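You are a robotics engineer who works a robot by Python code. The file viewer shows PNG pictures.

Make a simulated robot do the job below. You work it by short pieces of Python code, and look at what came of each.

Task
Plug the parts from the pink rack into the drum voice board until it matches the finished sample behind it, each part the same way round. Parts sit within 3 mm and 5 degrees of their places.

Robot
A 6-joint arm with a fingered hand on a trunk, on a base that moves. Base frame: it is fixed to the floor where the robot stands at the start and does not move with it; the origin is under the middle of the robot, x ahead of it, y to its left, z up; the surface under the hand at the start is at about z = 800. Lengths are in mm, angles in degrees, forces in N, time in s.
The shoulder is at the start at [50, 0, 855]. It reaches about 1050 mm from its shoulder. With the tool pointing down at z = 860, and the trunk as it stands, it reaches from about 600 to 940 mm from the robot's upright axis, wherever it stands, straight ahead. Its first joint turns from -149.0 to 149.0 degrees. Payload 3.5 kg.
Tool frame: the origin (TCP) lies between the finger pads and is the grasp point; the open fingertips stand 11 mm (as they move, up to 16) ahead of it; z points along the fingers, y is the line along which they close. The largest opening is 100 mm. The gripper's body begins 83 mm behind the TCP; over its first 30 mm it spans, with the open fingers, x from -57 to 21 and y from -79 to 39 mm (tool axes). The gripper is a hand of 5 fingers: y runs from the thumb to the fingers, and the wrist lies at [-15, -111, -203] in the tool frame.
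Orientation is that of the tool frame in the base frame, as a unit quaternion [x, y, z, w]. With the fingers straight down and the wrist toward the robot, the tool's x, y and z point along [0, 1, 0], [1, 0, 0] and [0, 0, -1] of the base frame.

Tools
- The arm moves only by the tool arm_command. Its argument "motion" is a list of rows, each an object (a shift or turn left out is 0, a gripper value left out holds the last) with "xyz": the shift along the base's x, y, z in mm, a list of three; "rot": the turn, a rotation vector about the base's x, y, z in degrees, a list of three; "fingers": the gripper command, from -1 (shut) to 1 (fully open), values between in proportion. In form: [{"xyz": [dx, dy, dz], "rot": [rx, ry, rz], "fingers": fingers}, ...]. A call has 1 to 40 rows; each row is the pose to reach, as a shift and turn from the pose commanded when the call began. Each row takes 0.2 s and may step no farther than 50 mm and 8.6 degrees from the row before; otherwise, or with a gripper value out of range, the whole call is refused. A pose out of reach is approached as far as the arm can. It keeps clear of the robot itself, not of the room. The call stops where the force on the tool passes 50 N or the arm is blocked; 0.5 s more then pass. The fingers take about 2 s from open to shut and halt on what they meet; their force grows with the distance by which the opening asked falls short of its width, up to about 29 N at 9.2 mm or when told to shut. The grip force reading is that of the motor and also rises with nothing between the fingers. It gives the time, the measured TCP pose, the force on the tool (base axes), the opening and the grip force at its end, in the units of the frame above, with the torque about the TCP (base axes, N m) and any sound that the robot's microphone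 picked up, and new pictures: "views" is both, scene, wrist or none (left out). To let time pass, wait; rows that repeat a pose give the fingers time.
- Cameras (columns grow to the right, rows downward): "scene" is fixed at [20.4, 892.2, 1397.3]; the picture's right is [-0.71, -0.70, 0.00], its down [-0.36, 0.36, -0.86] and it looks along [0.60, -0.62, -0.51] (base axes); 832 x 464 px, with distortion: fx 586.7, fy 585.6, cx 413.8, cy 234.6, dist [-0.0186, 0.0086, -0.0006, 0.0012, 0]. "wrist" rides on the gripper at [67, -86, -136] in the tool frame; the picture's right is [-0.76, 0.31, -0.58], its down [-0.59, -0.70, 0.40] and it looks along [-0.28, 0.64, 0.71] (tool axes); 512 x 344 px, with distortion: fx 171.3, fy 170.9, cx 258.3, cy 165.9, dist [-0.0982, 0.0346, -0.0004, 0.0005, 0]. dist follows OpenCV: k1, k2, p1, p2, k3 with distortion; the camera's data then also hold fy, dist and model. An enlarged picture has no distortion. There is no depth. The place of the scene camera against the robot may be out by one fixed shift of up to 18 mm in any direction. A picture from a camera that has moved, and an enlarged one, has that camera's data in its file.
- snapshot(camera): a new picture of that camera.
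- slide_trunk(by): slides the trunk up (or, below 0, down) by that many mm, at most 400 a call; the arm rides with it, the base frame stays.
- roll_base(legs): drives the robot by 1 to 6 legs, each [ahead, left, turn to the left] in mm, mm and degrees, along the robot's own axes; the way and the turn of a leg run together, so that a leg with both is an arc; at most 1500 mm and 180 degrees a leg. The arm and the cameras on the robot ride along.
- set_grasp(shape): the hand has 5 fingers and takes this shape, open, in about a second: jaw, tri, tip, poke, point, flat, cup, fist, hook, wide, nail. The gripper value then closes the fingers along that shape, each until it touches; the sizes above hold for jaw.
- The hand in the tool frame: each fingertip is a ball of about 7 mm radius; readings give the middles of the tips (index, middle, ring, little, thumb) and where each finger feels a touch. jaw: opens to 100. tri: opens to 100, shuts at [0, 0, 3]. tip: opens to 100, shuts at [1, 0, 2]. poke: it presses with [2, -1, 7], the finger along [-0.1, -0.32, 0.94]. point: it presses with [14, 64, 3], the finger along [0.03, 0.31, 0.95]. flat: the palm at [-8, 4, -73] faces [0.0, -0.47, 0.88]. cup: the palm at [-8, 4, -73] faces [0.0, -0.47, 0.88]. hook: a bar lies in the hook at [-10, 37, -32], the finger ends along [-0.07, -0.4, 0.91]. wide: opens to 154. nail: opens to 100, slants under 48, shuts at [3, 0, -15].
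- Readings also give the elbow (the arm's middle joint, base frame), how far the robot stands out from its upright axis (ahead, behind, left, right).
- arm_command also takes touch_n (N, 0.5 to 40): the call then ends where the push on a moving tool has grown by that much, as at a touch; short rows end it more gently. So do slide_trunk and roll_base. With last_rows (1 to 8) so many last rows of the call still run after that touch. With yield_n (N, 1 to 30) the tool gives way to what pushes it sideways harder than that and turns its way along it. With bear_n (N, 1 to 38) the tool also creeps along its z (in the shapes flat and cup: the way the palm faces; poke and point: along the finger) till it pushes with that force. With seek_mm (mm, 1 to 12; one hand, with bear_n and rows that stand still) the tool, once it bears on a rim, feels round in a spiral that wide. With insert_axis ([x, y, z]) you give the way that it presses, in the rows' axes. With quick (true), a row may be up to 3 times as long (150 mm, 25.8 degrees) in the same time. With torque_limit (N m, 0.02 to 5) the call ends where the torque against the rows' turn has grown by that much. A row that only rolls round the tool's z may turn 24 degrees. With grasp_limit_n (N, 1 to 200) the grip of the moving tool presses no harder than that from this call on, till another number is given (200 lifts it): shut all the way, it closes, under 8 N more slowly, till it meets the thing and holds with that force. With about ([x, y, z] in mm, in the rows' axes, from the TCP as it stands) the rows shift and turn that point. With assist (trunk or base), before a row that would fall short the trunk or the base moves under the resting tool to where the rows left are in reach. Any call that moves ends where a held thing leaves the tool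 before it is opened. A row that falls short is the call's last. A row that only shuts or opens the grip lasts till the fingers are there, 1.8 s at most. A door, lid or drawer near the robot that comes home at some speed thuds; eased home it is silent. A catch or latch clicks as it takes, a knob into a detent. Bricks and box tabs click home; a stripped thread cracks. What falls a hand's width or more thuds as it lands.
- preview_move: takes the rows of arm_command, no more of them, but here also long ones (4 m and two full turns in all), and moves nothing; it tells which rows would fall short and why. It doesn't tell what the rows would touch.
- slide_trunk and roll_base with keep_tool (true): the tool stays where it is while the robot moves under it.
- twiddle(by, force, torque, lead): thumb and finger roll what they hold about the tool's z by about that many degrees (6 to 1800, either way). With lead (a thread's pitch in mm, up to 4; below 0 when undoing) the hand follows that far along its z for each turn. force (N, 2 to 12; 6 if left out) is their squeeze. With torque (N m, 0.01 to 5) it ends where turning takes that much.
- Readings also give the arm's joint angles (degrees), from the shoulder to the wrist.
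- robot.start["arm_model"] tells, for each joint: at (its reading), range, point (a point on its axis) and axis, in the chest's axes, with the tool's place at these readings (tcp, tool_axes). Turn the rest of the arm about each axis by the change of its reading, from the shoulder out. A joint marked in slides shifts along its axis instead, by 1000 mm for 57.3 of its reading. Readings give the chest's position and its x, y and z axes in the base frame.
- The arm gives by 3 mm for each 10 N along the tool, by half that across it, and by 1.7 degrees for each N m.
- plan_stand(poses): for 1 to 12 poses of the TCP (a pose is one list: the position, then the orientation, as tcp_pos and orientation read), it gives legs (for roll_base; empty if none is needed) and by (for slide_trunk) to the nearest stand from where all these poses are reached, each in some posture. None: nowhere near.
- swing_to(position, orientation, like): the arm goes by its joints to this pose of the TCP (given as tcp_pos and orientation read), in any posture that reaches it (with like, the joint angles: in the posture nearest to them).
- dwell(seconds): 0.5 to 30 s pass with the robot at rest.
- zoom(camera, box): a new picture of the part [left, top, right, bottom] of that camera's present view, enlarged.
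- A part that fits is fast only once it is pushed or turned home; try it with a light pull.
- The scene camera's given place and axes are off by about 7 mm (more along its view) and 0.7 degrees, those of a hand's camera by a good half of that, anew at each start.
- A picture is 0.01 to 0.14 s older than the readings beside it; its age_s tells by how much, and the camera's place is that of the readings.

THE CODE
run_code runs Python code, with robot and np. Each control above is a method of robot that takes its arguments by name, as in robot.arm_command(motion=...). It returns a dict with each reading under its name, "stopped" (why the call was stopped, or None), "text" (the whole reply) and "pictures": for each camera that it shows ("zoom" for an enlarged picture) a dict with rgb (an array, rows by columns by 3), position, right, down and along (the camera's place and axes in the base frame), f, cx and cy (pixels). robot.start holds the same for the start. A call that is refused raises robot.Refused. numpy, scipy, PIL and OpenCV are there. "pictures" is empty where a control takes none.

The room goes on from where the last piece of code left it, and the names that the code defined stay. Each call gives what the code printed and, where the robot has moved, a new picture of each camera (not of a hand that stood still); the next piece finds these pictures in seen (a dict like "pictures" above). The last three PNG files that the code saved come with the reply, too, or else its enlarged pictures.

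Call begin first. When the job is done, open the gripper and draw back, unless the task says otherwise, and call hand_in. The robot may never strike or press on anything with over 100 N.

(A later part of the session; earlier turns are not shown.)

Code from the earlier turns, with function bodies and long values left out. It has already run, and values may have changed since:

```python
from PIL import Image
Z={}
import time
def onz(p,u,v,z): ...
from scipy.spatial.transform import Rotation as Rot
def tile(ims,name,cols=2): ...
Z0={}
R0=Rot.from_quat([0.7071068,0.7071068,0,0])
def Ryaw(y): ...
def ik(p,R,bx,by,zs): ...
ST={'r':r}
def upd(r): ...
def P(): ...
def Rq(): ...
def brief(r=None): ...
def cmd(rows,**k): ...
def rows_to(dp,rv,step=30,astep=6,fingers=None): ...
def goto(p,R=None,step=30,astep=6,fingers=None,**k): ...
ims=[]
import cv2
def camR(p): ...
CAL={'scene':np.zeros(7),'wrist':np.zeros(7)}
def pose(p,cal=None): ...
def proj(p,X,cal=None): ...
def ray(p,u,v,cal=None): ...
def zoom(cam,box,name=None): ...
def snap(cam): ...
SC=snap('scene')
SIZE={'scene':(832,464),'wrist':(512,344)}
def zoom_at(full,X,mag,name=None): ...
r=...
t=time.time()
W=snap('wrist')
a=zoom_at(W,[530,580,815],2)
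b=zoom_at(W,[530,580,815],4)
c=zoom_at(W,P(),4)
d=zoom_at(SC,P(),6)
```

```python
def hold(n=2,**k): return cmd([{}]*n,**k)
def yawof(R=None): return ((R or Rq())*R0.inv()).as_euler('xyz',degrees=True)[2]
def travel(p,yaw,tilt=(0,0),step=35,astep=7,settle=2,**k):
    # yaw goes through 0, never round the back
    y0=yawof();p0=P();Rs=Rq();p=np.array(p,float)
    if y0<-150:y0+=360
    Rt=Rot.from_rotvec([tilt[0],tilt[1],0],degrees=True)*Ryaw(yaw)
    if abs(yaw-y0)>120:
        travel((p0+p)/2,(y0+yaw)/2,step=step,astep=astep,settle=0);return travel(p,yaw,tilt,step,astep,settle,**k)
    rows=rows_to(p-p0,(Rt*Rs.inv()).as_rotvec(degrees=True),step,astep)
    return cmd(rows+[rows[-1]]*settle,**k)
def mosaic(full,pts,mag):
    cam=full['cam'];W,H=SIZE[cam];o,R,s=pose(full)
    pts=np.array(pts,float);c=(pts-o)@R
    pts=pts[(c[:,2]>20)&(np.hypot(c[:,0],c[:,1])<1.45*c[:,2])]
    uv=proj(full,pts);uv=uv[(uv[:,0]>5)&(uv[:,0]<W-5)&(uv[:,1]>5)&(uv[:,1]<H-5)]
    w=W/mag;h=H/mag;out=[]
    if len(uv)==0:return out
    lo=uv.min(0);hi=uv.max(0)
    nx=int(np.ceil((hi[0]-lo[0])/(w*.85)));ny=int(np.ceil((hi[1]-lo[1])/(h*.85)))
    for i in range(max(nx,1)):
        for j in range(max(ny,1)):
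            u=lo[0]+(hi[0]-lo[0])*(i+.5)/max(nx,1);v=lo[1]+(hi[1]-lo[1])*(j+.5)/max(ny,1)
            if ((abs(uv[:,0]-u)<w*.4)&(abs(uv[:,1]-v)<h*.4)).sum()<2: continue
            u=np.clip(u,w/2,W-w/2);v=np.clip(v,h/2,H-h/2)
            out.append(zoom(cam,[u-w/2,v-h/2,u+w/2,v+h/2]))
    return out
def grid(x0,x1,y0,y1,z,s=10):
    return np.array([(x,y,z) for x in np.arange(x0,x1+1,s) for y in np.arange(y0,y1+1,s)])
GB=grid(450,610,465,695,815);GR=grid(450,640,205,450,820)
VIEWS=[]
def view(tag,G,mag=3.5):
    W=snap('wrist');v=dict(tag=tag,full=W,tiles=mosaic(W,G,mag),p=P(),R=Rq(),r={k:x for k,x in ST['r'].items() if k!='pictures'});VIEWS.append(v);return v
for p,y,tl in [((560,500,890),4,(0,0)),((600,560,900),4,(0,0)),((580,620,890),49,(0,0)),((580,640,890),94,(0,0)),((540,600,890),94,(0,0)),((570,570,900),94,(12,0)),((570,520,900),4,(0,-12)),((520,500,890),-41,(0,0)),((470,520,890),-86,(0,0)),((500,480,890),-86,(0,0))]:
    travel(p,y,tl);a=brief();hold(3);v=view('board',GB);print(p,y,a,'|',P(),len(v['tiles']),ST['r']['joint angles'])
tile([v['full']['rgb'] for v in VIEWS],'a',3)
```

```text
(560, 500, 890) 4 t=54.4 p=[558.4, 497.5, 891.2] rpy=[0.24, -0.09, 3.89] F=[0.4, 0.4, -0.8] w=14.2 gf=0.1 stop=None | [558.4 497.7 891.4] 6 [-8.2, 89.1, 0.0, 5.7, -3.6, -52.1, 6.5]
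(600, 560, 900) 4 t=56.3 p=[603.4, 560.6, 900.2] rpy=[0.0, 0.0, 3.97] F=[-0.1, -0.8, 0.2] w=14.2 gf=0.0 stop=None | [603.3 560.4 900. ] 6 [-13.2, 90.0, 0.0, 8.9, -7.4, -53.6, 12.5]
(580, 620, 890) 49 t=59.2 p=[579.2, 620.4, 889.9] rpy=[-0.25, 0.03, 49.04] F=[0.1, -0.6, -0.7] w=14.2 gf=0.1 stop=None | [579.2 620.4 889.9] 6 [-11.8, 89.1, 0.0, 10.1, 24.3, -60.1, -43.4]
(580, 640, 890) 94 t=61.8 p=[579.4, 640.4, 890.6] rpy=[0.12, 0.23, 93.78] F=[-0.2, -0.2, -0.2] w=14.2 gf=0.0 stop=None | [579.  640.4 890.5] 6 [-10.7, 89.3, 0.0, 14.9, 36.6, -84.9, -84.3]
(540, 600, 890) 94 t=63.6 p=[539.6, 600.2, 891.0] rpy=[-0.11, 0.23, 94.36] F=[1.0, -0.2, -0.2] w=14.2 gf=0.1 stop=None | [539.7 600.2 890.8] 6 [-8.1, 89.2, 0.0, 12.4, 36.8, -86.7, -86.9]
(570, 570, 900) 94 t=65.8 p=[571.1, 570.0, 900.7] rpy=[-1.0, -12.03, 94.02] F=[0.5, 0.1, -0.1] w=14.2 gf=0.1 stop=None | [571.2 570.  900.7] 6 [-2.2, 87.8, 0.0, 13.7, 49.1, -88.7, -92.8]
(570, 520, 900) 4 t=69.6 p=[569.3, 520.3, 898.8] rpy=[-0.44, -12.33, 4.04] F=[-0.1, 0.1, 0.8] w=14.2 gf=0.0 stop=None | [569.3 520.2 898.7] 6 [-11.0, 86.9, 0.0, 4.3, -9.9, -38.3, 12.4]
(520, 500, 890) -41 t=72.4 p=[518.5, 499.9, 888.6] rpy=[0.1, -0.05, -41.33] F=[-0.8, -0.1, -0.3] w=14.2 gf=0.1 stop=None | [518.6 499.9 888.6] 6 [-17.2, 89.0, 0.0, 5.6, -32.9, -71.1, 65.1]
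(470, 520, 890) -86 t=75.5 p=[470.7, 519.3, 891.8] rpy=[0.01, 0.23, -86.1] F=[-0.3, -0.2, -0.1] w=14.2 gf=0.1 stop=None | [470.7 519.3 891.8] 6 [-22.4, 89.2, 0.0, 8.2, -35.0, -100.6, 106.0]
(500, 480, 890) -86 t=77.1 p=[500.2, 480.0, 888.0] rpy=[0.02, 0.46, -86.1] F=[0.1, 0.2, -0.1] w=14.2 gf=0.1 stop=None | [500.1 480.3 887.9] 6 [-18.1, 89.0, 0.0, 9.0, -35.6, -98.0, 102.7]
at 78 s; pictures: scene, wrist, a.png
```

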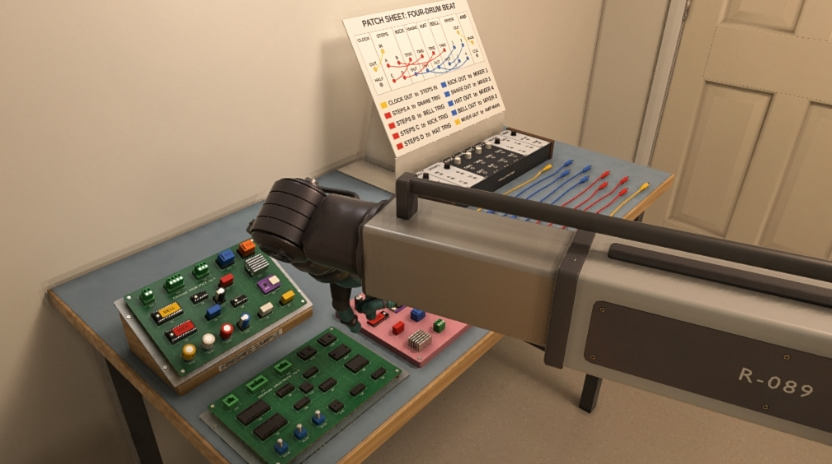

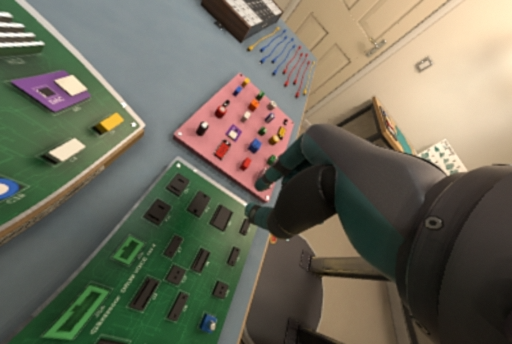

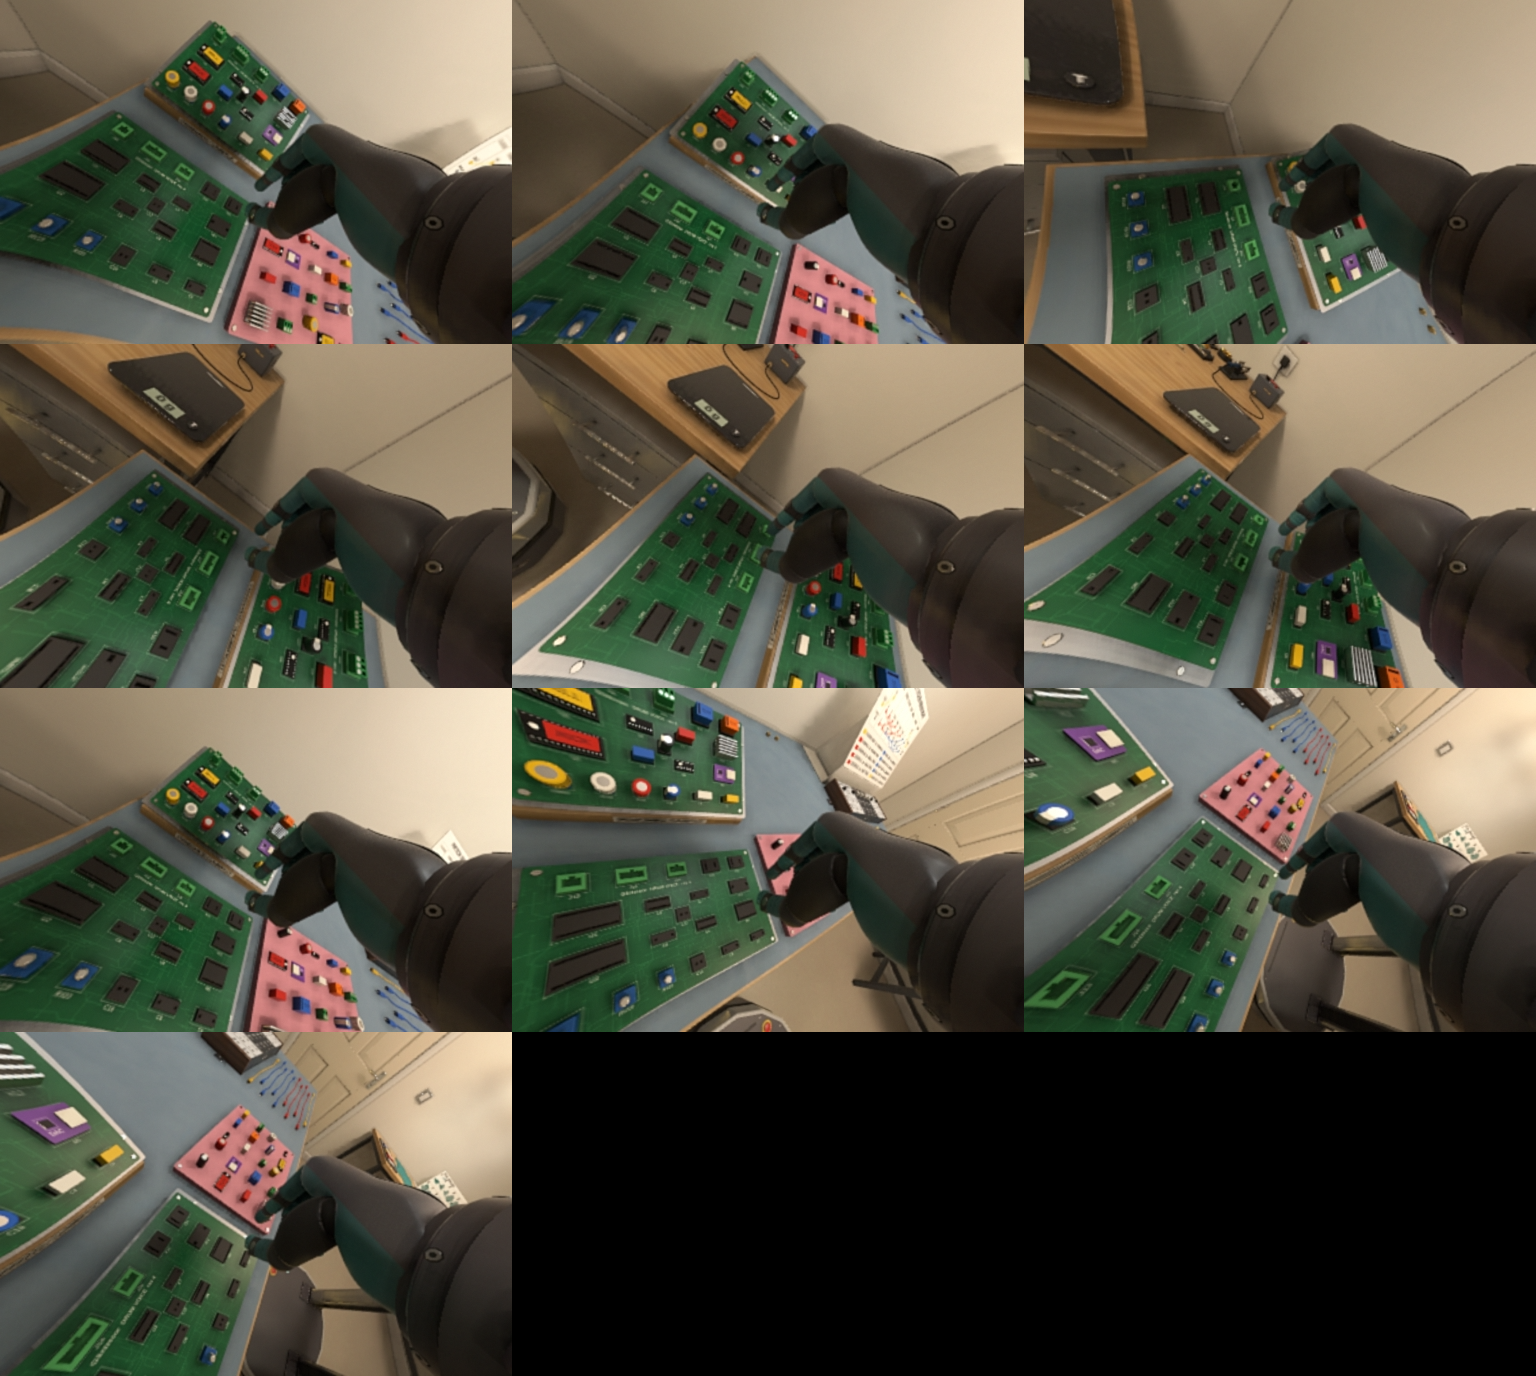

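```python
for p,y,tl in [((500,280,890),-86,(0,0)),((520,220,890),-41,(0,0)),((600,250,890),4,(0,0)),((620,330,890),4,(0,0)),((580,230,890),4,(0,0)),((620,360,890),49,(0,0)),((600,400,890),94,(0,0)),((600,330,890),94,(0,0))]:
    travel(p,y,tl);hold(2);v=view('rack',GR);print(p,y,P(),len(v['tiles']),ST['r']['joint angles'])
travel((560,150,1000),4)
SC=snap('scene')
SCB=dict(tag='scene',full=SC,tiles=mosaic(SC,GB,6));SCR=dict(tag='scene',full=SC,tiles=mosaic(SC,GR,6))
print(len(SCB['tiles']),len(SCR['tiles']))
def warp(tiles,X,cal=None):
    H,W=X.shape[:2];out=np.zeros((H,W,3),np.uint8);best=np.zeros((H,W))
    for t in tiles:
        o,R,s=pose(t,cal);dep=(X-o)@R[:,2]
        uv=proj(t,X,cal).astype(np.float32);h,w=t['rgb'].shape[:2]
        m=np.minimum(np.minimum(uv[...,0],w-1-uv[...,0]),np.minimum(uv[...,1],h-1-uv[...,1]));m[dep<5]=0
        im=cv2.remap(t['rgb'],uv[...,0],uv[...,1],cv2.INTER_CUBIC)
        k=m>best;out[k]=im[k];best[k]=m[k]
    return out
def plane(xc,yc,z,w,h,res,yaw=0):
    # picture right = -y, up = +x
    a=(np.arange(int(round(w/res)))+.5)*res-w/2;b=(np.arange(int(round(h/res)))+.5)*res-h/2
    A,B=np.meshgrid(a,b);c,s=np.cos(np.radians(yaw)),np.sin(np.radians(yaw))
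    return np.stack([xc-B*c+A*s,yc-A*c-B*s,np.full_like(A,z)],-1)
X=plane(530,580,815,280,200,.5)
tile([warp(v['tiles'],X) for v in [SCB]+VIEWS[:10]],'a',3)
```

```text
(500, 280, 890) -86 [501.6 280.8 891.5] 6 [0.0, 89.2, 0.0, 7.1, -37.3, -87.5, 87.8]
(520, 220, 890) -41 [517.9 220.9 890.8] 6 [11.2, 88.9, 0.0, 4.5, -21.1, -57.5, 36.6]
(600, 250, 890) 4 [601.7 251.1 888.7] 6 [15.0, 89.0, 0.0, 9.0, 13.4, -54.5, -22.6]
(620, 330, 890) 4 [619.2 329.1 889.5] 6 [7.6, 89.0, 0.0, 9.0, 7.8, -52.7, -13.6]
(580, 230, 890) 4 [577.9 228.9 892.7] 8 [17.4, 89.3, 0.0, 8.0, 15.0, -55.2, -25.4]
(620, 360, 890) 49 [622.  360.5 887.1] 6 [10.4, 89.0, 0.0, 12.2, 32.9, -71.0, -64.9]
(600, 400, 890) 94 [598.6 399.7 891.2] 6 [8.0, 89.3, 0.0, 15.6, 36.8, -96.0, -99.4]
(600, 330, 890) 94 [600.2 328.9 891.1] 6 [13.1, 89.3, 0.0, 16.4, 35.8, -99.5, -103.8]
6 4
at 99 s; pictures: scene, wrist, a.png
```

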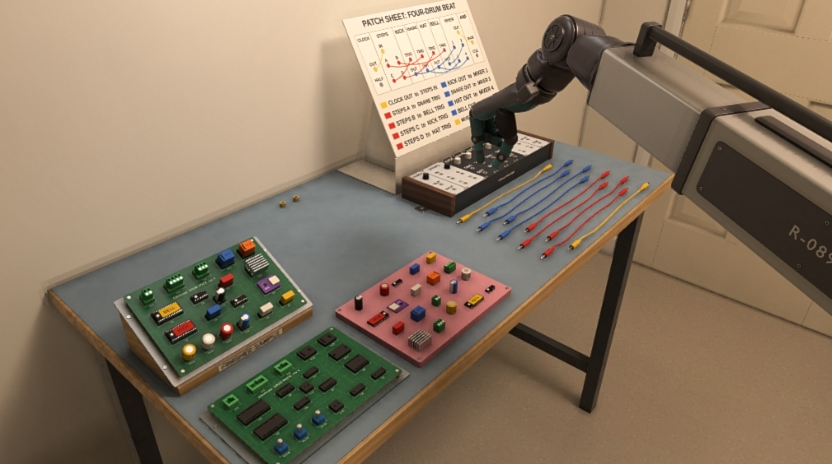

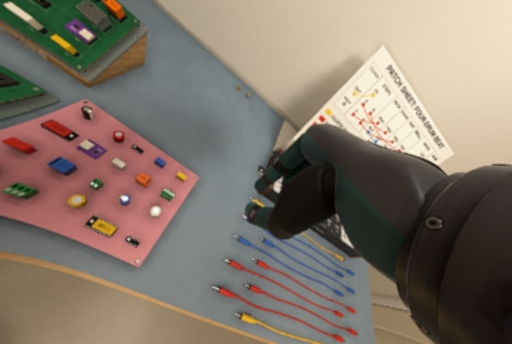

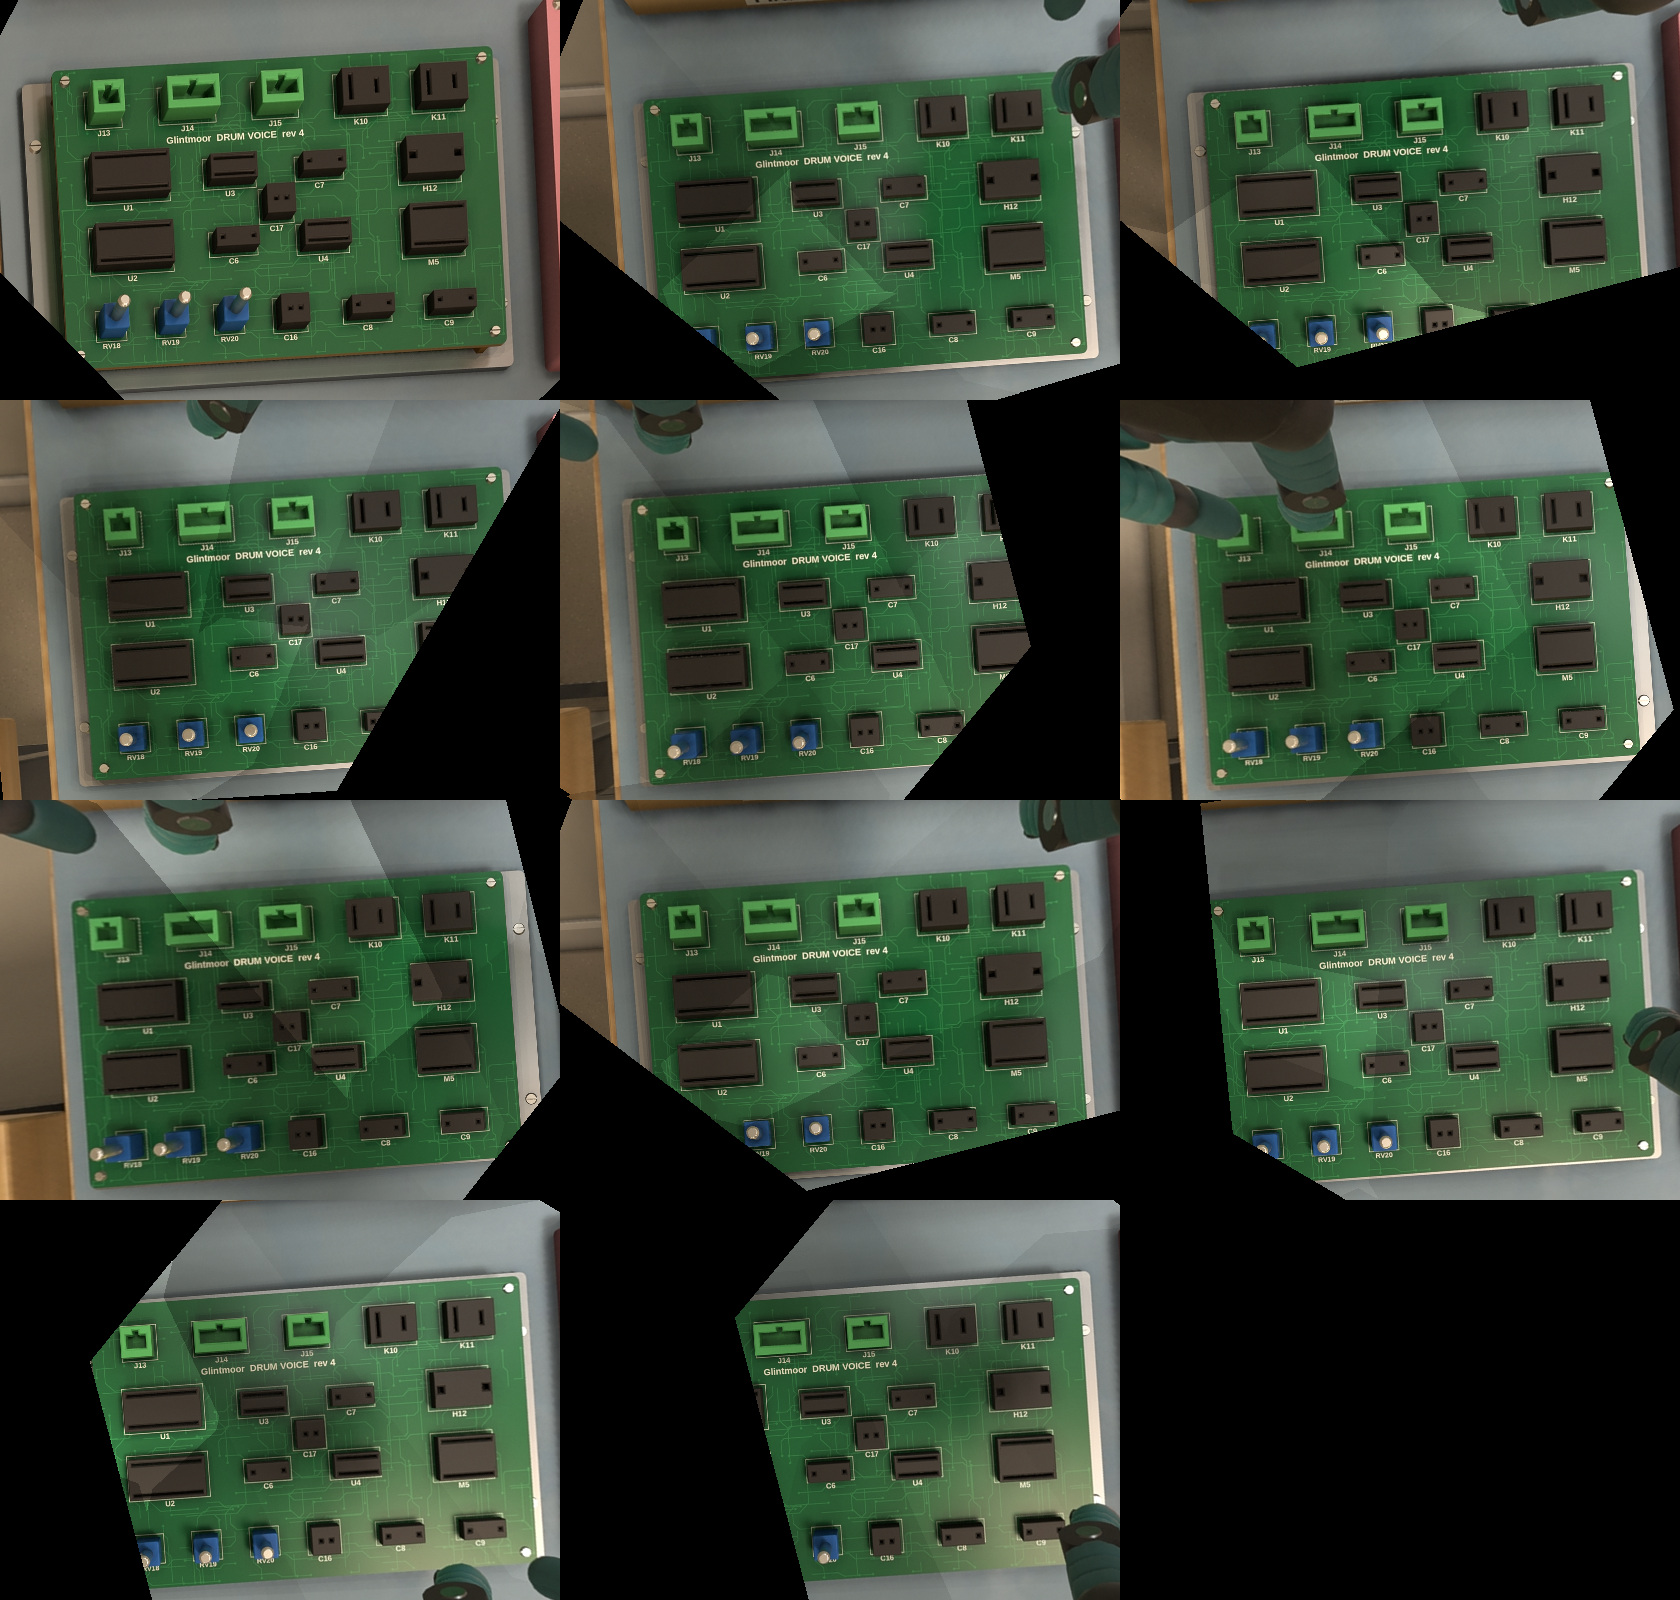

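```python
from scipy.optimize import least_squares
LAB=dict(J13=(104,133),J14=(188,128),J15=(275,123),K10=(361,121),K11=(439,117),Gl=(190,139),DR=(235,137),VO=(268,135),rev=(295,133),U1=(128,208),U2=(132,279),U3=(230,194),C7=(319,185),C17=(276,228),C6=(234,261),U4=(323,259),H12=(430,188),M5=(433,262),RV18=(111,346),RV19=(171,343),RV20=(230,339),C16=(290,337),C8=(368,328),C9=(449,324))
Xs=plane(530,580,815,280,200,.5)
def besttile(tiles,X,cal=None):
    b=None;bm=0
    for t in tiles:
        o,R,s=pose(t,cal)
        if (X-o)@R[:,2]<5: continue
        u,v=proj(t,X,cal);h,w=t['rgb'].shape[:2];m=min(u,w-u,v,h-v)
        if m>bm:b,bm=t,m
    return b,bm
def gray(im): return im.astype(np.float32)[...,0]
def ncc(img,tmp):
    m=cv2.matchTemplate(img,tmp,cv2.TM_CCOEFF_NORMED);_,mx,_,(i,j)=cv2.minMaxLoc(m)
    if 0<i<m.shape[1]-1 and 0<j<m.shape[0]-1:
        di=.5*(m[j,i-1]-m[j,i+1])/(m[j,i-1]-2*m[j,i]+m[j,i+1]);dj=.5*(m[j-1,i]-m[j+1,i])/(m[j-1,i]-2*m[j,i]+m[j+1,i])
    else: return 0,0,0
    return mx,i+di-(m.shape[1]-1)/2,j+dj-(m.shape[0]-1)/2
# anchor each label as a scene pixel
ANC={}
for k,(i,j) in LAB.items():
    t,_=besttile(SCB['tiles'],Xs[j,i]);ANC[k]=(t,proj(t,Xs[j,i]))
def match_all(zb,offs,search):
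    obs=[];res=.15
    for k,(t,uv) in ANC.items():
        X0=onz(t,*uv,zb);tmp=gray(warp([t],plane(X0[0],X0[1],zb,9,4.5,res,3.5)))
        for vi,v in enumerate(VIEWS):
            Xg=X0+offs.get(vi,np.zeros(3))
            tt,m=besttile(v['tiles'],Xg)
            if tt is None or m<20: continue
            img=gray(warp([tt],plane(Xg[0],Xg[1],zb,9+2*search,4.5+2*search,res,3.5)))
            sc,di,dj=ncc(img,tmp)
            if sc>.8:
                c,s=np.cos(np.radians(3.5)),np.sin(np.radians(3.5))
                Xm=Xg+np.array([-dj*c+di*s,-di*c-dj*s,0])*res
                obs.append((k,vi,tt,proj(tt,Xm),sc,Xm-X0))
    return obs
obs=match_all(815,{vi:np.array([-11,-6,0.]) for vi in range(10)},9)
obs=[o for o in obs if o[1]<10]
print(len(obs))
keys=list(LAB)
def BA(obs,zb,fixf=True):
    x0=np.r_[CAL['wrist'],CAL['scene'],np.concatenate([onz(ANC[k][0],*ANC[k][1],zb)[:2] for k in keys]),zb]
    def f(x):
        cal={'wrist':x[:7],'scene':x[7:14]};pts={k:np.r_[x[14+2*i:16+2*i],x[-1]] for i,k in enumerate(keys)};r=[]
        for k,vi,t,uv,sc,_ in obs: r.append((onzc(t,uv,x[-1],cal)-pts[k])[:2])
        for k,(t,uv) in ANC.items(): r.append(3*(onzc(t,uv,x[-1],cal)-pts[k])[:2])
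        r.append(x[:14]/np.array([4,4,4,.5,.5,.5,.001,15,15,15,.8,.8,.8,.001])*.2)
        return np.concatenate(r)
    s=least_squares(f,x0,loss='soft_l1',f_scale=.4,x_scale='jac');return s
def onzc(t,uv,z,cal):
    o,d=ray(t,uv[0],uv[1],cal);return o+d*(z-o[2])/d[2]
t0=time.time();s=BA(obs,815);print(time.time()-t0)
CAL['wrist']=s.x[:7].copy();CAL['scene']=s.x[7:14].copy();ZB=s.x[-1]
np.set_printoptions(precision=3,suppress=True,linewidth=160)
print(CAL,ZB)
rr=s.fun[:2*len(obs)].reshape(-1,2)
for vi in range(10):
    k=[i for i,o in enumerate(obs) if o[1]==vi]
    if k: print(vi,len(k),np.median(rr[k],0),np.median(abs(rr[k]-np.median(rr[k],0)),0))
```

```text
150
17.32318139076233
{'scene': array([ 0.389, -5.081,  6.215, -0.409,  0.898, -0.632,  0.   ]), 'wrist': array([-1.589, -1.73 , -6.   , -0.729,  0.404,  0.283,  0.001])} 814.5603718189344
0 18 [-1.344  0.203] [0.241 0.268]
1 15 [ 0.319 -0.281] [0.159 0.216]
2 20 [ 0.08  -0.148] [0.086 0.04 ]
3 20 [-0.221  0.579] [0.09  0.068]
4 24 [ 0.813 -0.216] [0.081 0.072]
5 23 [-0.244 -0.133] [0.062 0.062]
6 20 [0.159 0.625] [0.066 0.041]
7 6 [-0.257 -0.81 ] [0.14  0.047]
8 3 [-0.365 -1.669] [0.035 0.015]
9 1 [-0.815 -1.16 ] [0. 0.]
at 99 s; pictures: none, as the robot has not moved
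```

```python
obs=match_all(ZB,{},3.5);print(len(obs))
vis=sorted(set(o[1] for o in obs));print([(vi,sum(o[1]==vi for o in obs)) for vi in vis])
def pack(obs):
    O=np.array([o[2]['position'] for o in obs],float);Rr=np.array([camR(o[2]) for o in obs])
    N=np.array([[(o[3][0]-o[2]['cx'])/o[2]['f'],(o[3][1]-o[2]['cy'])/o[2]['f']] for o in obs]);return O,Rr,N
def BA2(obs,sp=.5,sr=.12):
    vis=sorted(set(o[1] for o in obs));VI=np.array([vis.index(o[1]) for o in obs]);KI=np.array([keys.index(o[0]) for o in obs])
    O,Rr,N=pack(obs);Os,Rs,Ns=pack([(k,0,*ANC[k]) for k in keys])
    TP=np.array([VIEWS[vi]['p'] for vi in vis])
    def rays(O,Rr,N,d):
        o=O+Rr@d[:3];dd=np.c_[N/(1+d[6]),np.ones(len(N))]@Rot.from_rotvec(d[3:6],degrees=True).as_matrix().T
        return o,np.einsum('nij,nj->ni',Rr,dd)
    nk=len(keys)
    def f(x):
        z=x[14];pts=x[15:15+2*nk].reshape(-1,2);E=x[15+2*nk:].reshape(-1,6)
        o,d=rays(O,Rr,N,x[:7]);Q=Rot.from_rotvec(E[VI,3:],degrees=True)
        o=Q.apply(o-TP[VI])+TP[VI]+E[VI,:3];d=Q.apply(d)
        a=(o+d*((z-o[:,2])/d[:,2])[:,None])[:,:2]-pts[KI]
        o,d=rays(Os,Rs,Ns,x[7:14]);b=(o+d*((z-o[:,2])/d[:,2])[:,None])[:,:2]-pts
        return np.r_[a.ravel()/.05,b.ravel()/.03,x[:14]/np.array([4,4,4,.5,.5,.5,.003,15,15,15,.8,.8,.8,.003]),(E/np.array([sp]*3+[sr]*3)).ravel()]
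    x0=np.r_[CAL['wrist'],CAL['scene'],ZB,np.concatenate([onz(ANC[k][0],*ANC[k][1],ZB)[:2] for k in keys]),np.zeros(6*len(vis))]
    s=least_squares(f,x0,x_scale='jac');s=least_squares(f,s.x,loss='soft_l1',f_scale=3,x_scale='jac')
    return s,vis
s,vis=BA2(obs)
print(s.x[:15]);print('rms',np.sqrt(np.mean(s.fun[:2*len(obs)]**2))*.05,np.median(abs(s.fun[:2*len(obs)]))*.05)
E=s.x[15+2*len(keys):].reshape(-1,6)
for vi,e in zip(vis,E): print(vi,VIEWS[vi]['p'],round(yawof(VIEWS[vi]['R'])),e)
```

```text
214
[(0, 23), (1, 19), (2, 20), (3, 21), (4, 24), (5, 23), (6, 21), (7, 23), (8, 21), (9, 18), (13, 1)]
[ -3.82   -0.401  -3.146  -0.715   0.254  -0.026   0.      2.948  -0.037  17.856  -0.297   0.615  -0.808  -0.004 812.162]
rms 0.02121663287260399 0.015138050477503384
0 [558.4 497.7 891.4] 4 [ 1.174 -0.546  1.971  0.013 -0.007 -0.078]
1 [603.3 560.4 900. ] 4 [-0.61   0.104  1.252  0.015 -0.01  -0.022]
2 [579.2 620.4 889.9] 49 [-0.003 -0.126 -0.802 -0.005 -0.001  0.056]
3 [579.  640.4 890.5] 94 [-0.251 -0.228  0.151 -0.082 -0.    -0.019]
4 [539.7 600.2 890.8] 94 [-0.768  0.538  0.08   0.043  0.035 -0.024]
5 [571.2 570.  900.7] 94 [ 0.096  0.437 -0.121 -0.009  0.02  -0.03 ]
6 [569.3 520.2 898.7] 4 [-0.357 -0.835 -0.262 -0.062 -0.009  0.011]
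7 [518.6 499.9 888.6] -41 [ 0.601 -0.293 -0.791 -0.041  0.054 -0.042]
8 [470.7 519.3 891.8] -86 [-0.013  0.402 -0.659 -0.04  -0.026  0.024]
9 [500.1 480.3 887.9] -86 [ 0.448  0.718  0.115  0.015 -0.021  0.049]
13 [619.2 329.1 889.5] 4 [-0.157 -0.172 -0.103 -0.03   0.006  0.036]
at 99 s; pictures: none, as the robot has not moved
```

```python
obs=[o for o in obs if o[1]<10]
s,vis=BA2(obs,sp=.8,sr=.06)
print(s.x[:15],np.sqrt(np.mean(s.fun[:2*len(obs)]**2))*.05)
CAL['wrist']=s.x[:7].copy();CAL['scene']=s.x[7:14].copy();ZB=s.x[14]
LP={k:np.r_[s.x[15+2*i:17+2*i],ZB] for i,k in enumerate(keys)}
E=s.x[15+2*len(keys):].reshape(-1,6)
def pose(p,cal=None):
    d=(cal or CAL)[p['cam']]
    R=camR(p);o=np.array(p['position'],float)+R@d[:3];R=R@Rot.from_rotvec(d[3:6],degrees=True).as_matrix()
    if 'E' in p:
        e,tp=p['E'];Q=Rot.from_rotvec(e[3:],degrees=True).as_matrix();o=Q@(o-tp)+tp+e[:3];R=Q@R
    return o,R,1+d[6]
def setE(v,e):
    v['e']=np.array(e)
    for t in v['tiles']+[v['full']]: t['E']=(np.array(e),v['p'])
for vi,e in zip(vis,E): setE(VIEWS[vi],e);print(vi,e)
for a,b in [('J13','K11'),('RV18','RV20'),('Gl','rev'),('U1','U2'),('K10','K11')]:
    d=LP[b]-LP[a];print(a,b,d,np.degrees(np.arctan2(d[0],-d[1])))
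X=plane(519,572,ZB,236,166,.14,3.6)
st=np.array([warp(v['tiles'],X) for v in VIEWS[:10]]).astype(np.float32);st[st.sum(-1)==0]=np.nan
med=np.nan_to_num(np.nanmedian(st,0)).astype(np.uint8);Image.fromarray(med).save('a.png');print(med.shape)
```

```text
[ -3.642  -0.488  -3.369  -0.679   0.23   -0.061   0.      3.738  -0.401  17.238  -0.302   0.557  -0.838  -0.004 812.277] 0.021501886123335454
0 [ 1.155 -0.595  1.917  0.012 -0.002 -0.07 ]
1 [-0.69   0.141  1.226  0.014 -0.015 -0.015]
2 [-0.082 -0.14  -0.852 -0.006  0.002  0.061]
3 [-0.28  -0.266  0.126 -0.054 -0.008 -0.013]
4 [-0.785  0.482  0.036  0.037  0.021 -0.019]
5 [ 0.136  0.436 -0.18  -0.009  0.023 -0.024]
6 [-0.355 -0.879 -0.333 -0.04  -0.007  0.02 ]
7 [ 0.527 -0.319 -0.851 -0.027  0.044 -0.033]
8 [-0.052  0.403 -0.709 -0.024 -0.014  0.028]
9 [ 0.469  0.754  0.066  0.011 -0.009  0.054]
J13 K11 [   8.842 -165.104    0.   ] 3.065621536731123
RV18 RV20 [  3.694 -58.751   0.   ] 3.597323029658866
Gl rev [  3.258 -51.747   0.   ] 3.6030673627745835
U1 U2 [-34.378  -2.195   0.   ] -86.34648968125472
K10 K11 [  2.182 -38.506   0.   ] 3.2439339810792265
(1186, 1686, 3)
at 99 s; pictures: a.png
```

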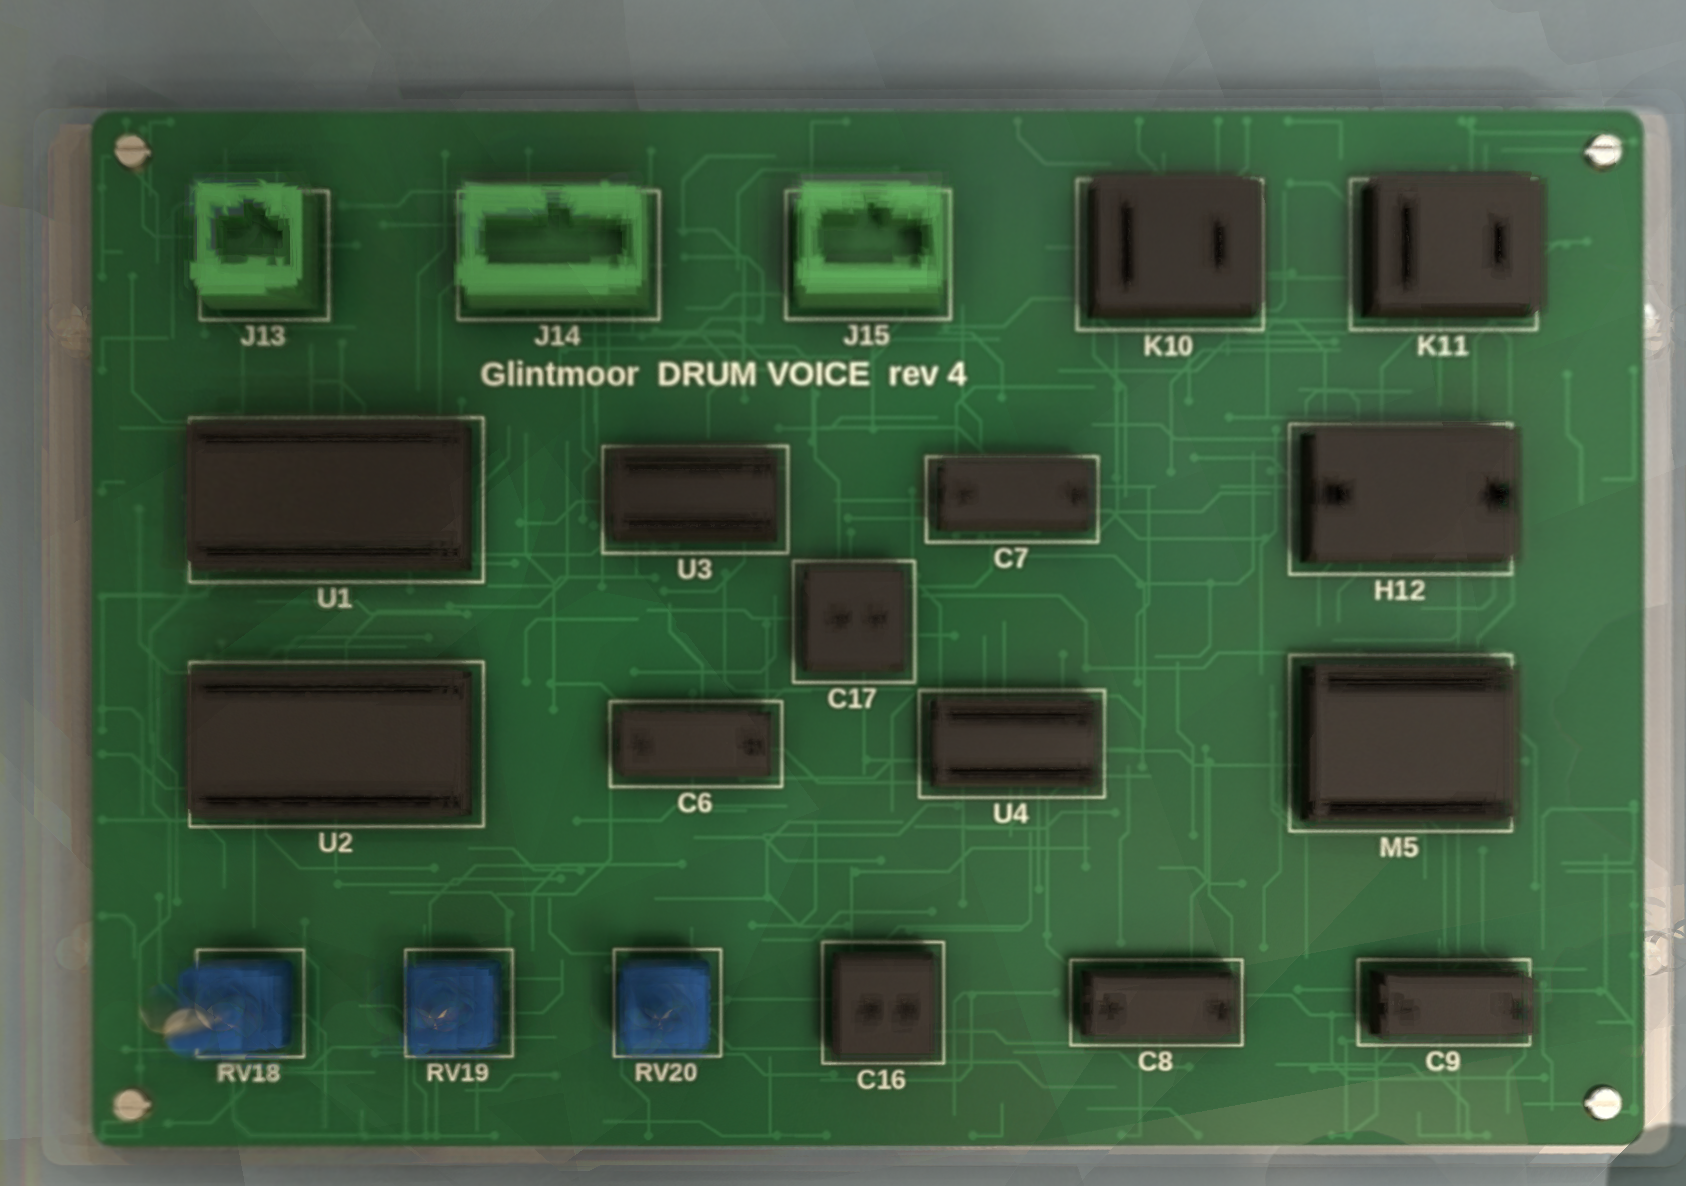

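```python
SP=dict(J13=(264.5,255),J14=(559,255),J15=(868.5,254),K10=(1170.5,254),K11=(1443.5,254),U1=(336.5,499.5),U2=(336.5,743.5),U3=(695,499.5),C7=(1012.5,499),H12=(1400.5,498.5),C17=(854,621.5),C6=(696,744),U4=(1012,743),M5=(1400.5,742.5),RV18=(250,1002.5),RV19=(459,1002.5),RV20=(667,1002.5),C16=(883,1002),C8=(1156,1002),C9=(1444,1002))
from scipy.ndimage import map_coordinates,gaussian_filter
SOCK={k:np.array([map_coordinates(X[...,c],[[j-.5],[i-.5]],order=1)[0] for c in range(2)]) for k,(i,j) in SP.items()}
BY=3.68
def vwarp(v,Xp):
    t,m=besttile(v['tiles'],Xp[Xp.shape[0]//2,Xp.shape[1]//2])
    if t is None or m<25: return None
    return warp([t],Xp)
def zscan(views,c,zs,w,h,yaw,res=.15):
    out=[]
    for z in zs:
        ims=[vwarp(v,plane(c[0],c[1],z,w,h,res,yaw)) for v in views]
        A=[]
        for im in ims:
            if im is None or (im.sum(-1)==0).mean()>.01: continue
            g=im.astype(np.float32).mean(-1);g=gaussian_filter(g,1)-gaussian_filter(g,7);g=g.ravel()-g.mean();A.append(g/np.linalg.norm(g))
        A=np.array(A);C=A@A.T;out.append((C.sum()-len(A))/(len(A)**2-len(A)))
    return np.array(out)
SZ={}
for k,(w,h,z0,z1) in dict(U1=(36,18,2,8),U3=(21,10,2,8),C7=(19,7,2,8),C17=(11,8,2,8),K10=(20,15,2,8),H12=(27,10,2,8),M5=(27,20,2,8),J15=(20,15,5,12),RV20=(7,7,12,24)).items():
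    zs=ZB+np.arange(z0,z1,.25);sc=zscan(VIEWS[:10]+[SCB],SOCK[k],zs,w,h,BY);SZ[k]=zs[sc.argmax()];print(k,SOCK[k],SZ[k]-ZB,sc.max())
```

```text
U1 [527.593 643.571] 4.25 0.91369605
U3 [530.744 593.48 ] 4.5 0.9175944
C7 [533.605 549.122] 4.75 0.9109259
C17 [515.096 570.191] 4.75 0.90335
K10 [569.227 529.199] 4.75 0.939374
H12 [537.086 494.914] 4.75 0.8824555
M5 [502.993 492.769] 4.25 0.94149375
J15 [566.572 571.396] 7.0 0.8733453
RV20 [460.217 592.97 ] 16.0 0.74283653
at 99 s; pictures: none, as the robot has not moved
```

```python
SH=dict(U1=4.25,U2=4.25,U3=4.4,U4=4.4,C6=4.75,C7=4.75,C8=4.75,C9=4.75,C16=4.75,C17=4.75,K10=4.75,K11=4.75,H12=4.75,M5=4.25,J13=7,J14=7,J15=7,RV18=16,RV19=16,RV20=16)
def medwarp(views,Xp):
    A=[vwarp(v,Xp) for v in views];A=np.array([a for a in A if a is not None]).astype(np.float32);A[A.sum(-1)==0]=np.nan
    return np.nan_to_num(np.nanmedian(A,0)).astype(np.uint8)
def ticks(im,res,label='',gam=1):
    im=(255*(im/255.)**gam).astype(np.uint8).copy();h,w=im.shape[:2]
    for m in range(-30,31):
        L=10 if m%5==0 else 4
        i=int(round(w/2+m/res-.5));j=int(round(h/2+m/res-.5))
        if 0<=i<w: im[:L,i]=(255,255,0);im[-L:,i]=(255,255,0)
        if 0<=j<h: im[j,:L]=(255,255,0);im[j,-L:]=(255,255,0)
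    im[h//2,::6]=(0,255,255);im[::6,w//2]=(0,255,255)
    cv2.putText(im,label,(12,28),0,.6,(255,255,255),2);return im
tile([ticks(medwarp(VIEWS[:10]+[SCB],plane(*SOCK[k],ZB+SH[k],42,26,.1,BY)),.1,k,.6) for k in SOCK],'a',4)
```

```text
at 99 s; pictures: a.png
```

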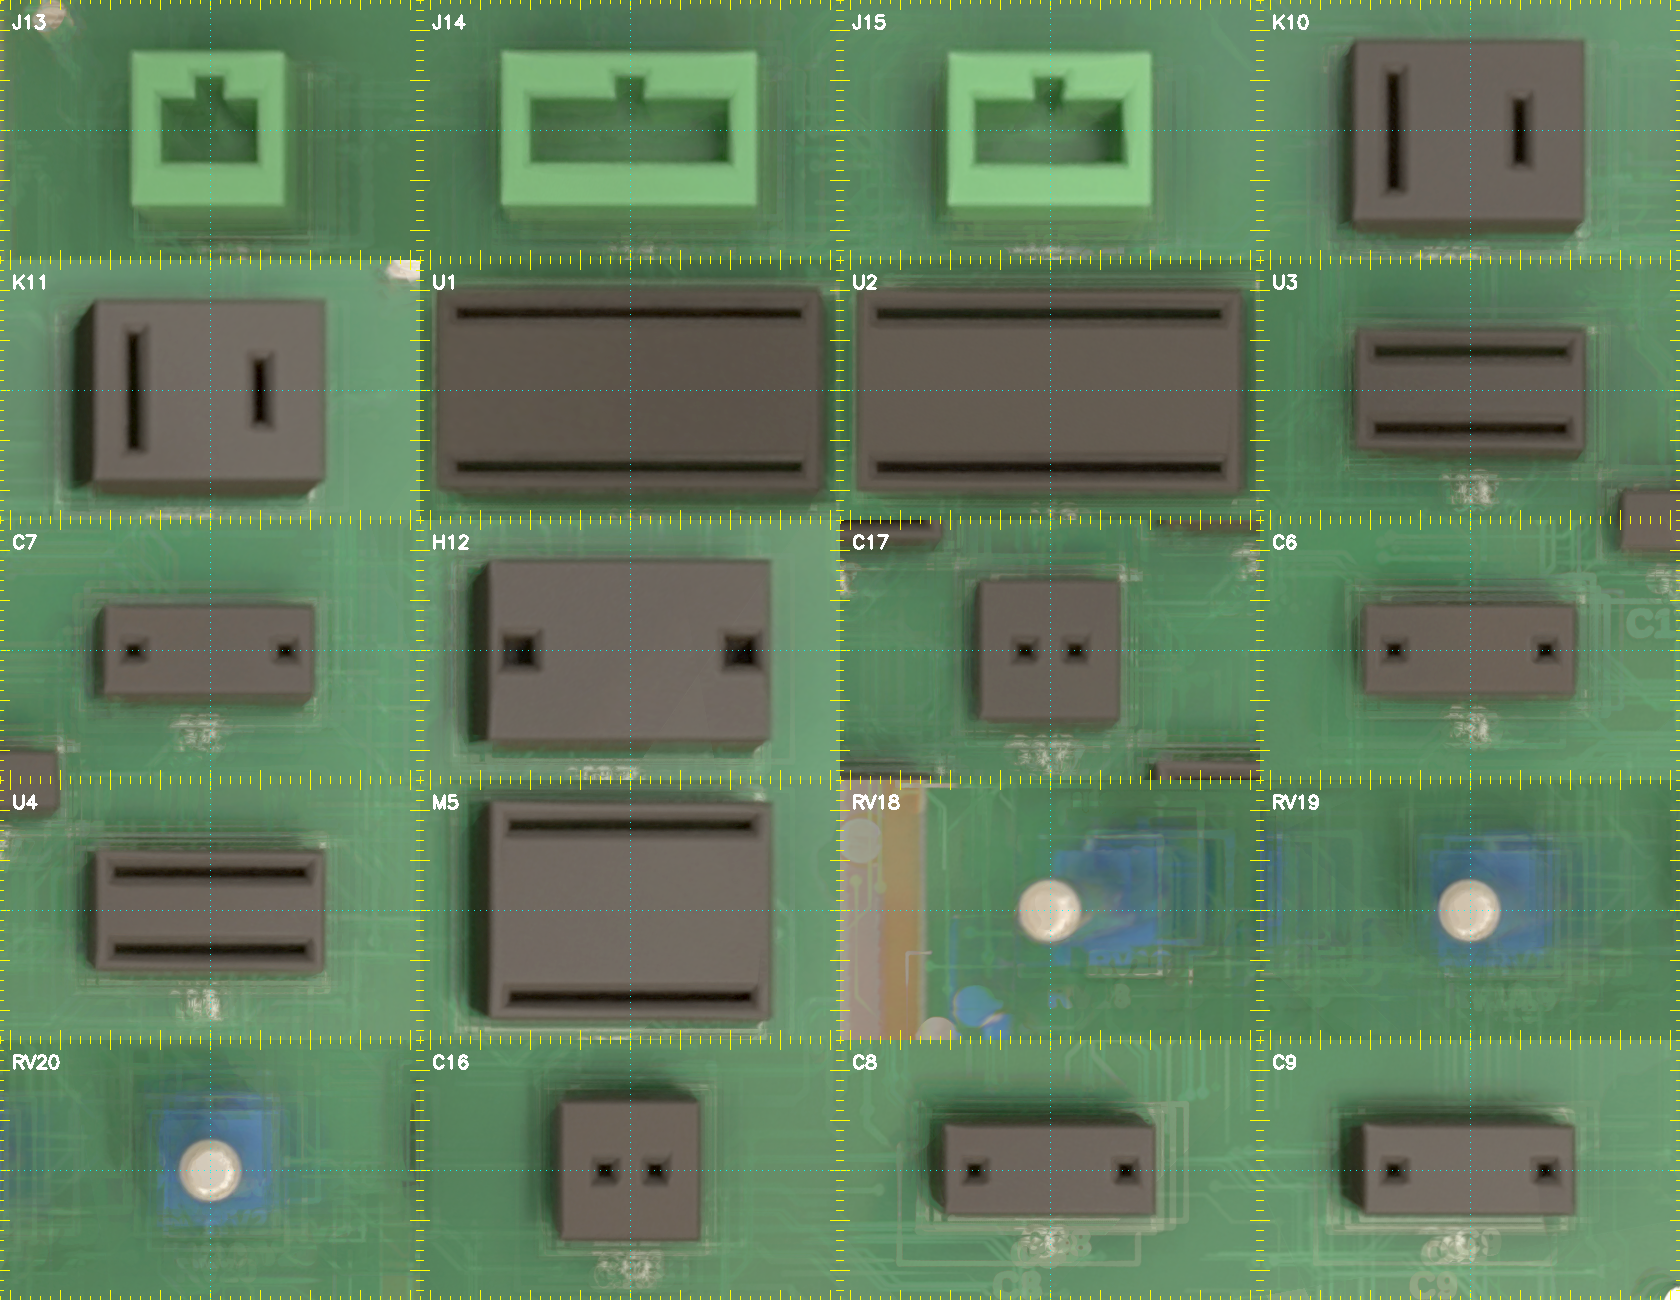

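```python
RP0=dict(Cblack=(198,196,20),KICK=(265,266,4),Rknob=(287,156,16),DIPa=(329,142,4),DAC=(331,223,2),Fred=(334,290,12),Fblue=(389,89,12),Fcream=(394,161,12),Kblue=(400,238,15),HS=(407,327,16),Fyellow=(445,53,12),Korange=(453,118,15),T2=(463,195,14),T3=(472,279,14),T4=(509,82,14),Yknob=(514,216,16),Cblue=(522,142,20),Wknob=(564,104,16),BELL=(591,205,4),DIPb=(646,162,4),s1=(134,239,1),s2=(444,42,1),s3=(704,164,1),s4=(406,403,1))
RV=VIEWS[10:18]
RT={}
for k,(u,v,h) in RP0.items():
    best=[]
    for z in np.arange(808+h,824+h,1.):
        c=onz(Z['rack'],u,v,z);w,hh=(16,14) if k[0]!='s' else (9,9)
        best.append((zscan(RV+[SCR],c,[z],w,hh,BY,.3)[0],z))
    sc,z=max(best);RT[k]=onz(Z['rack'],u,v,z);print(k,RT[k],round(sc,2))
tile([ticks(medwarp(RV+[SCR],plane(*RT[k],42,26,.1,BY)),.1,k,.8) for k in RT],'a',4)
```

```text
Cblack [597.247 406.466 833.   ] 0.45
KICK [556.685 402.314 813.   ] 0.18
Rknob [595.517 351.908 829.   ] 0.47
DIPa [600.763 318.705 818.   ] 0.38
DAC [553.762 363.214 818.   ] 0.48
Fred [516.593 397.655 820.   ] 0.39
Fblue [607.622 269.376 823.   ] 0.42
Fcream [560.693 314.154 825.   ] 0.58
Kblue [514.833 357.613 828.   ] 0.4
HS [468.886 401.003 830.   ] 0.78
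Fyellow [610.697 224.124 823.   ] 0.33
Korange [562.548 270.428 828.   ] 0.5
T2 [517.466 312.384 827.   ] 0.46
T3 [473.278 354.854 827.   ] 0.34
T4 [565.331 225.254 827.   ] 0.39
Yknob [490.172 307.37  827.   ] 0.49
Cblue [520.843 266.889 833.   ] 0.46
Wknob [532.046 221.548 828.   ] 0.47
BELL [479.991 262.509 815.   ] 0.31
DIPb [483.891 215.004 814.   ] 0.34
s1 [610.5   434.543 816.   ] 0.43
s2 [627.741 206.119 814.   ] 0.1
s3 [455.302 207.722 824.   ] 0.13
s4 [447.224 423.726 816.   ] 0.54
at 99 s; pictures: a.png
```

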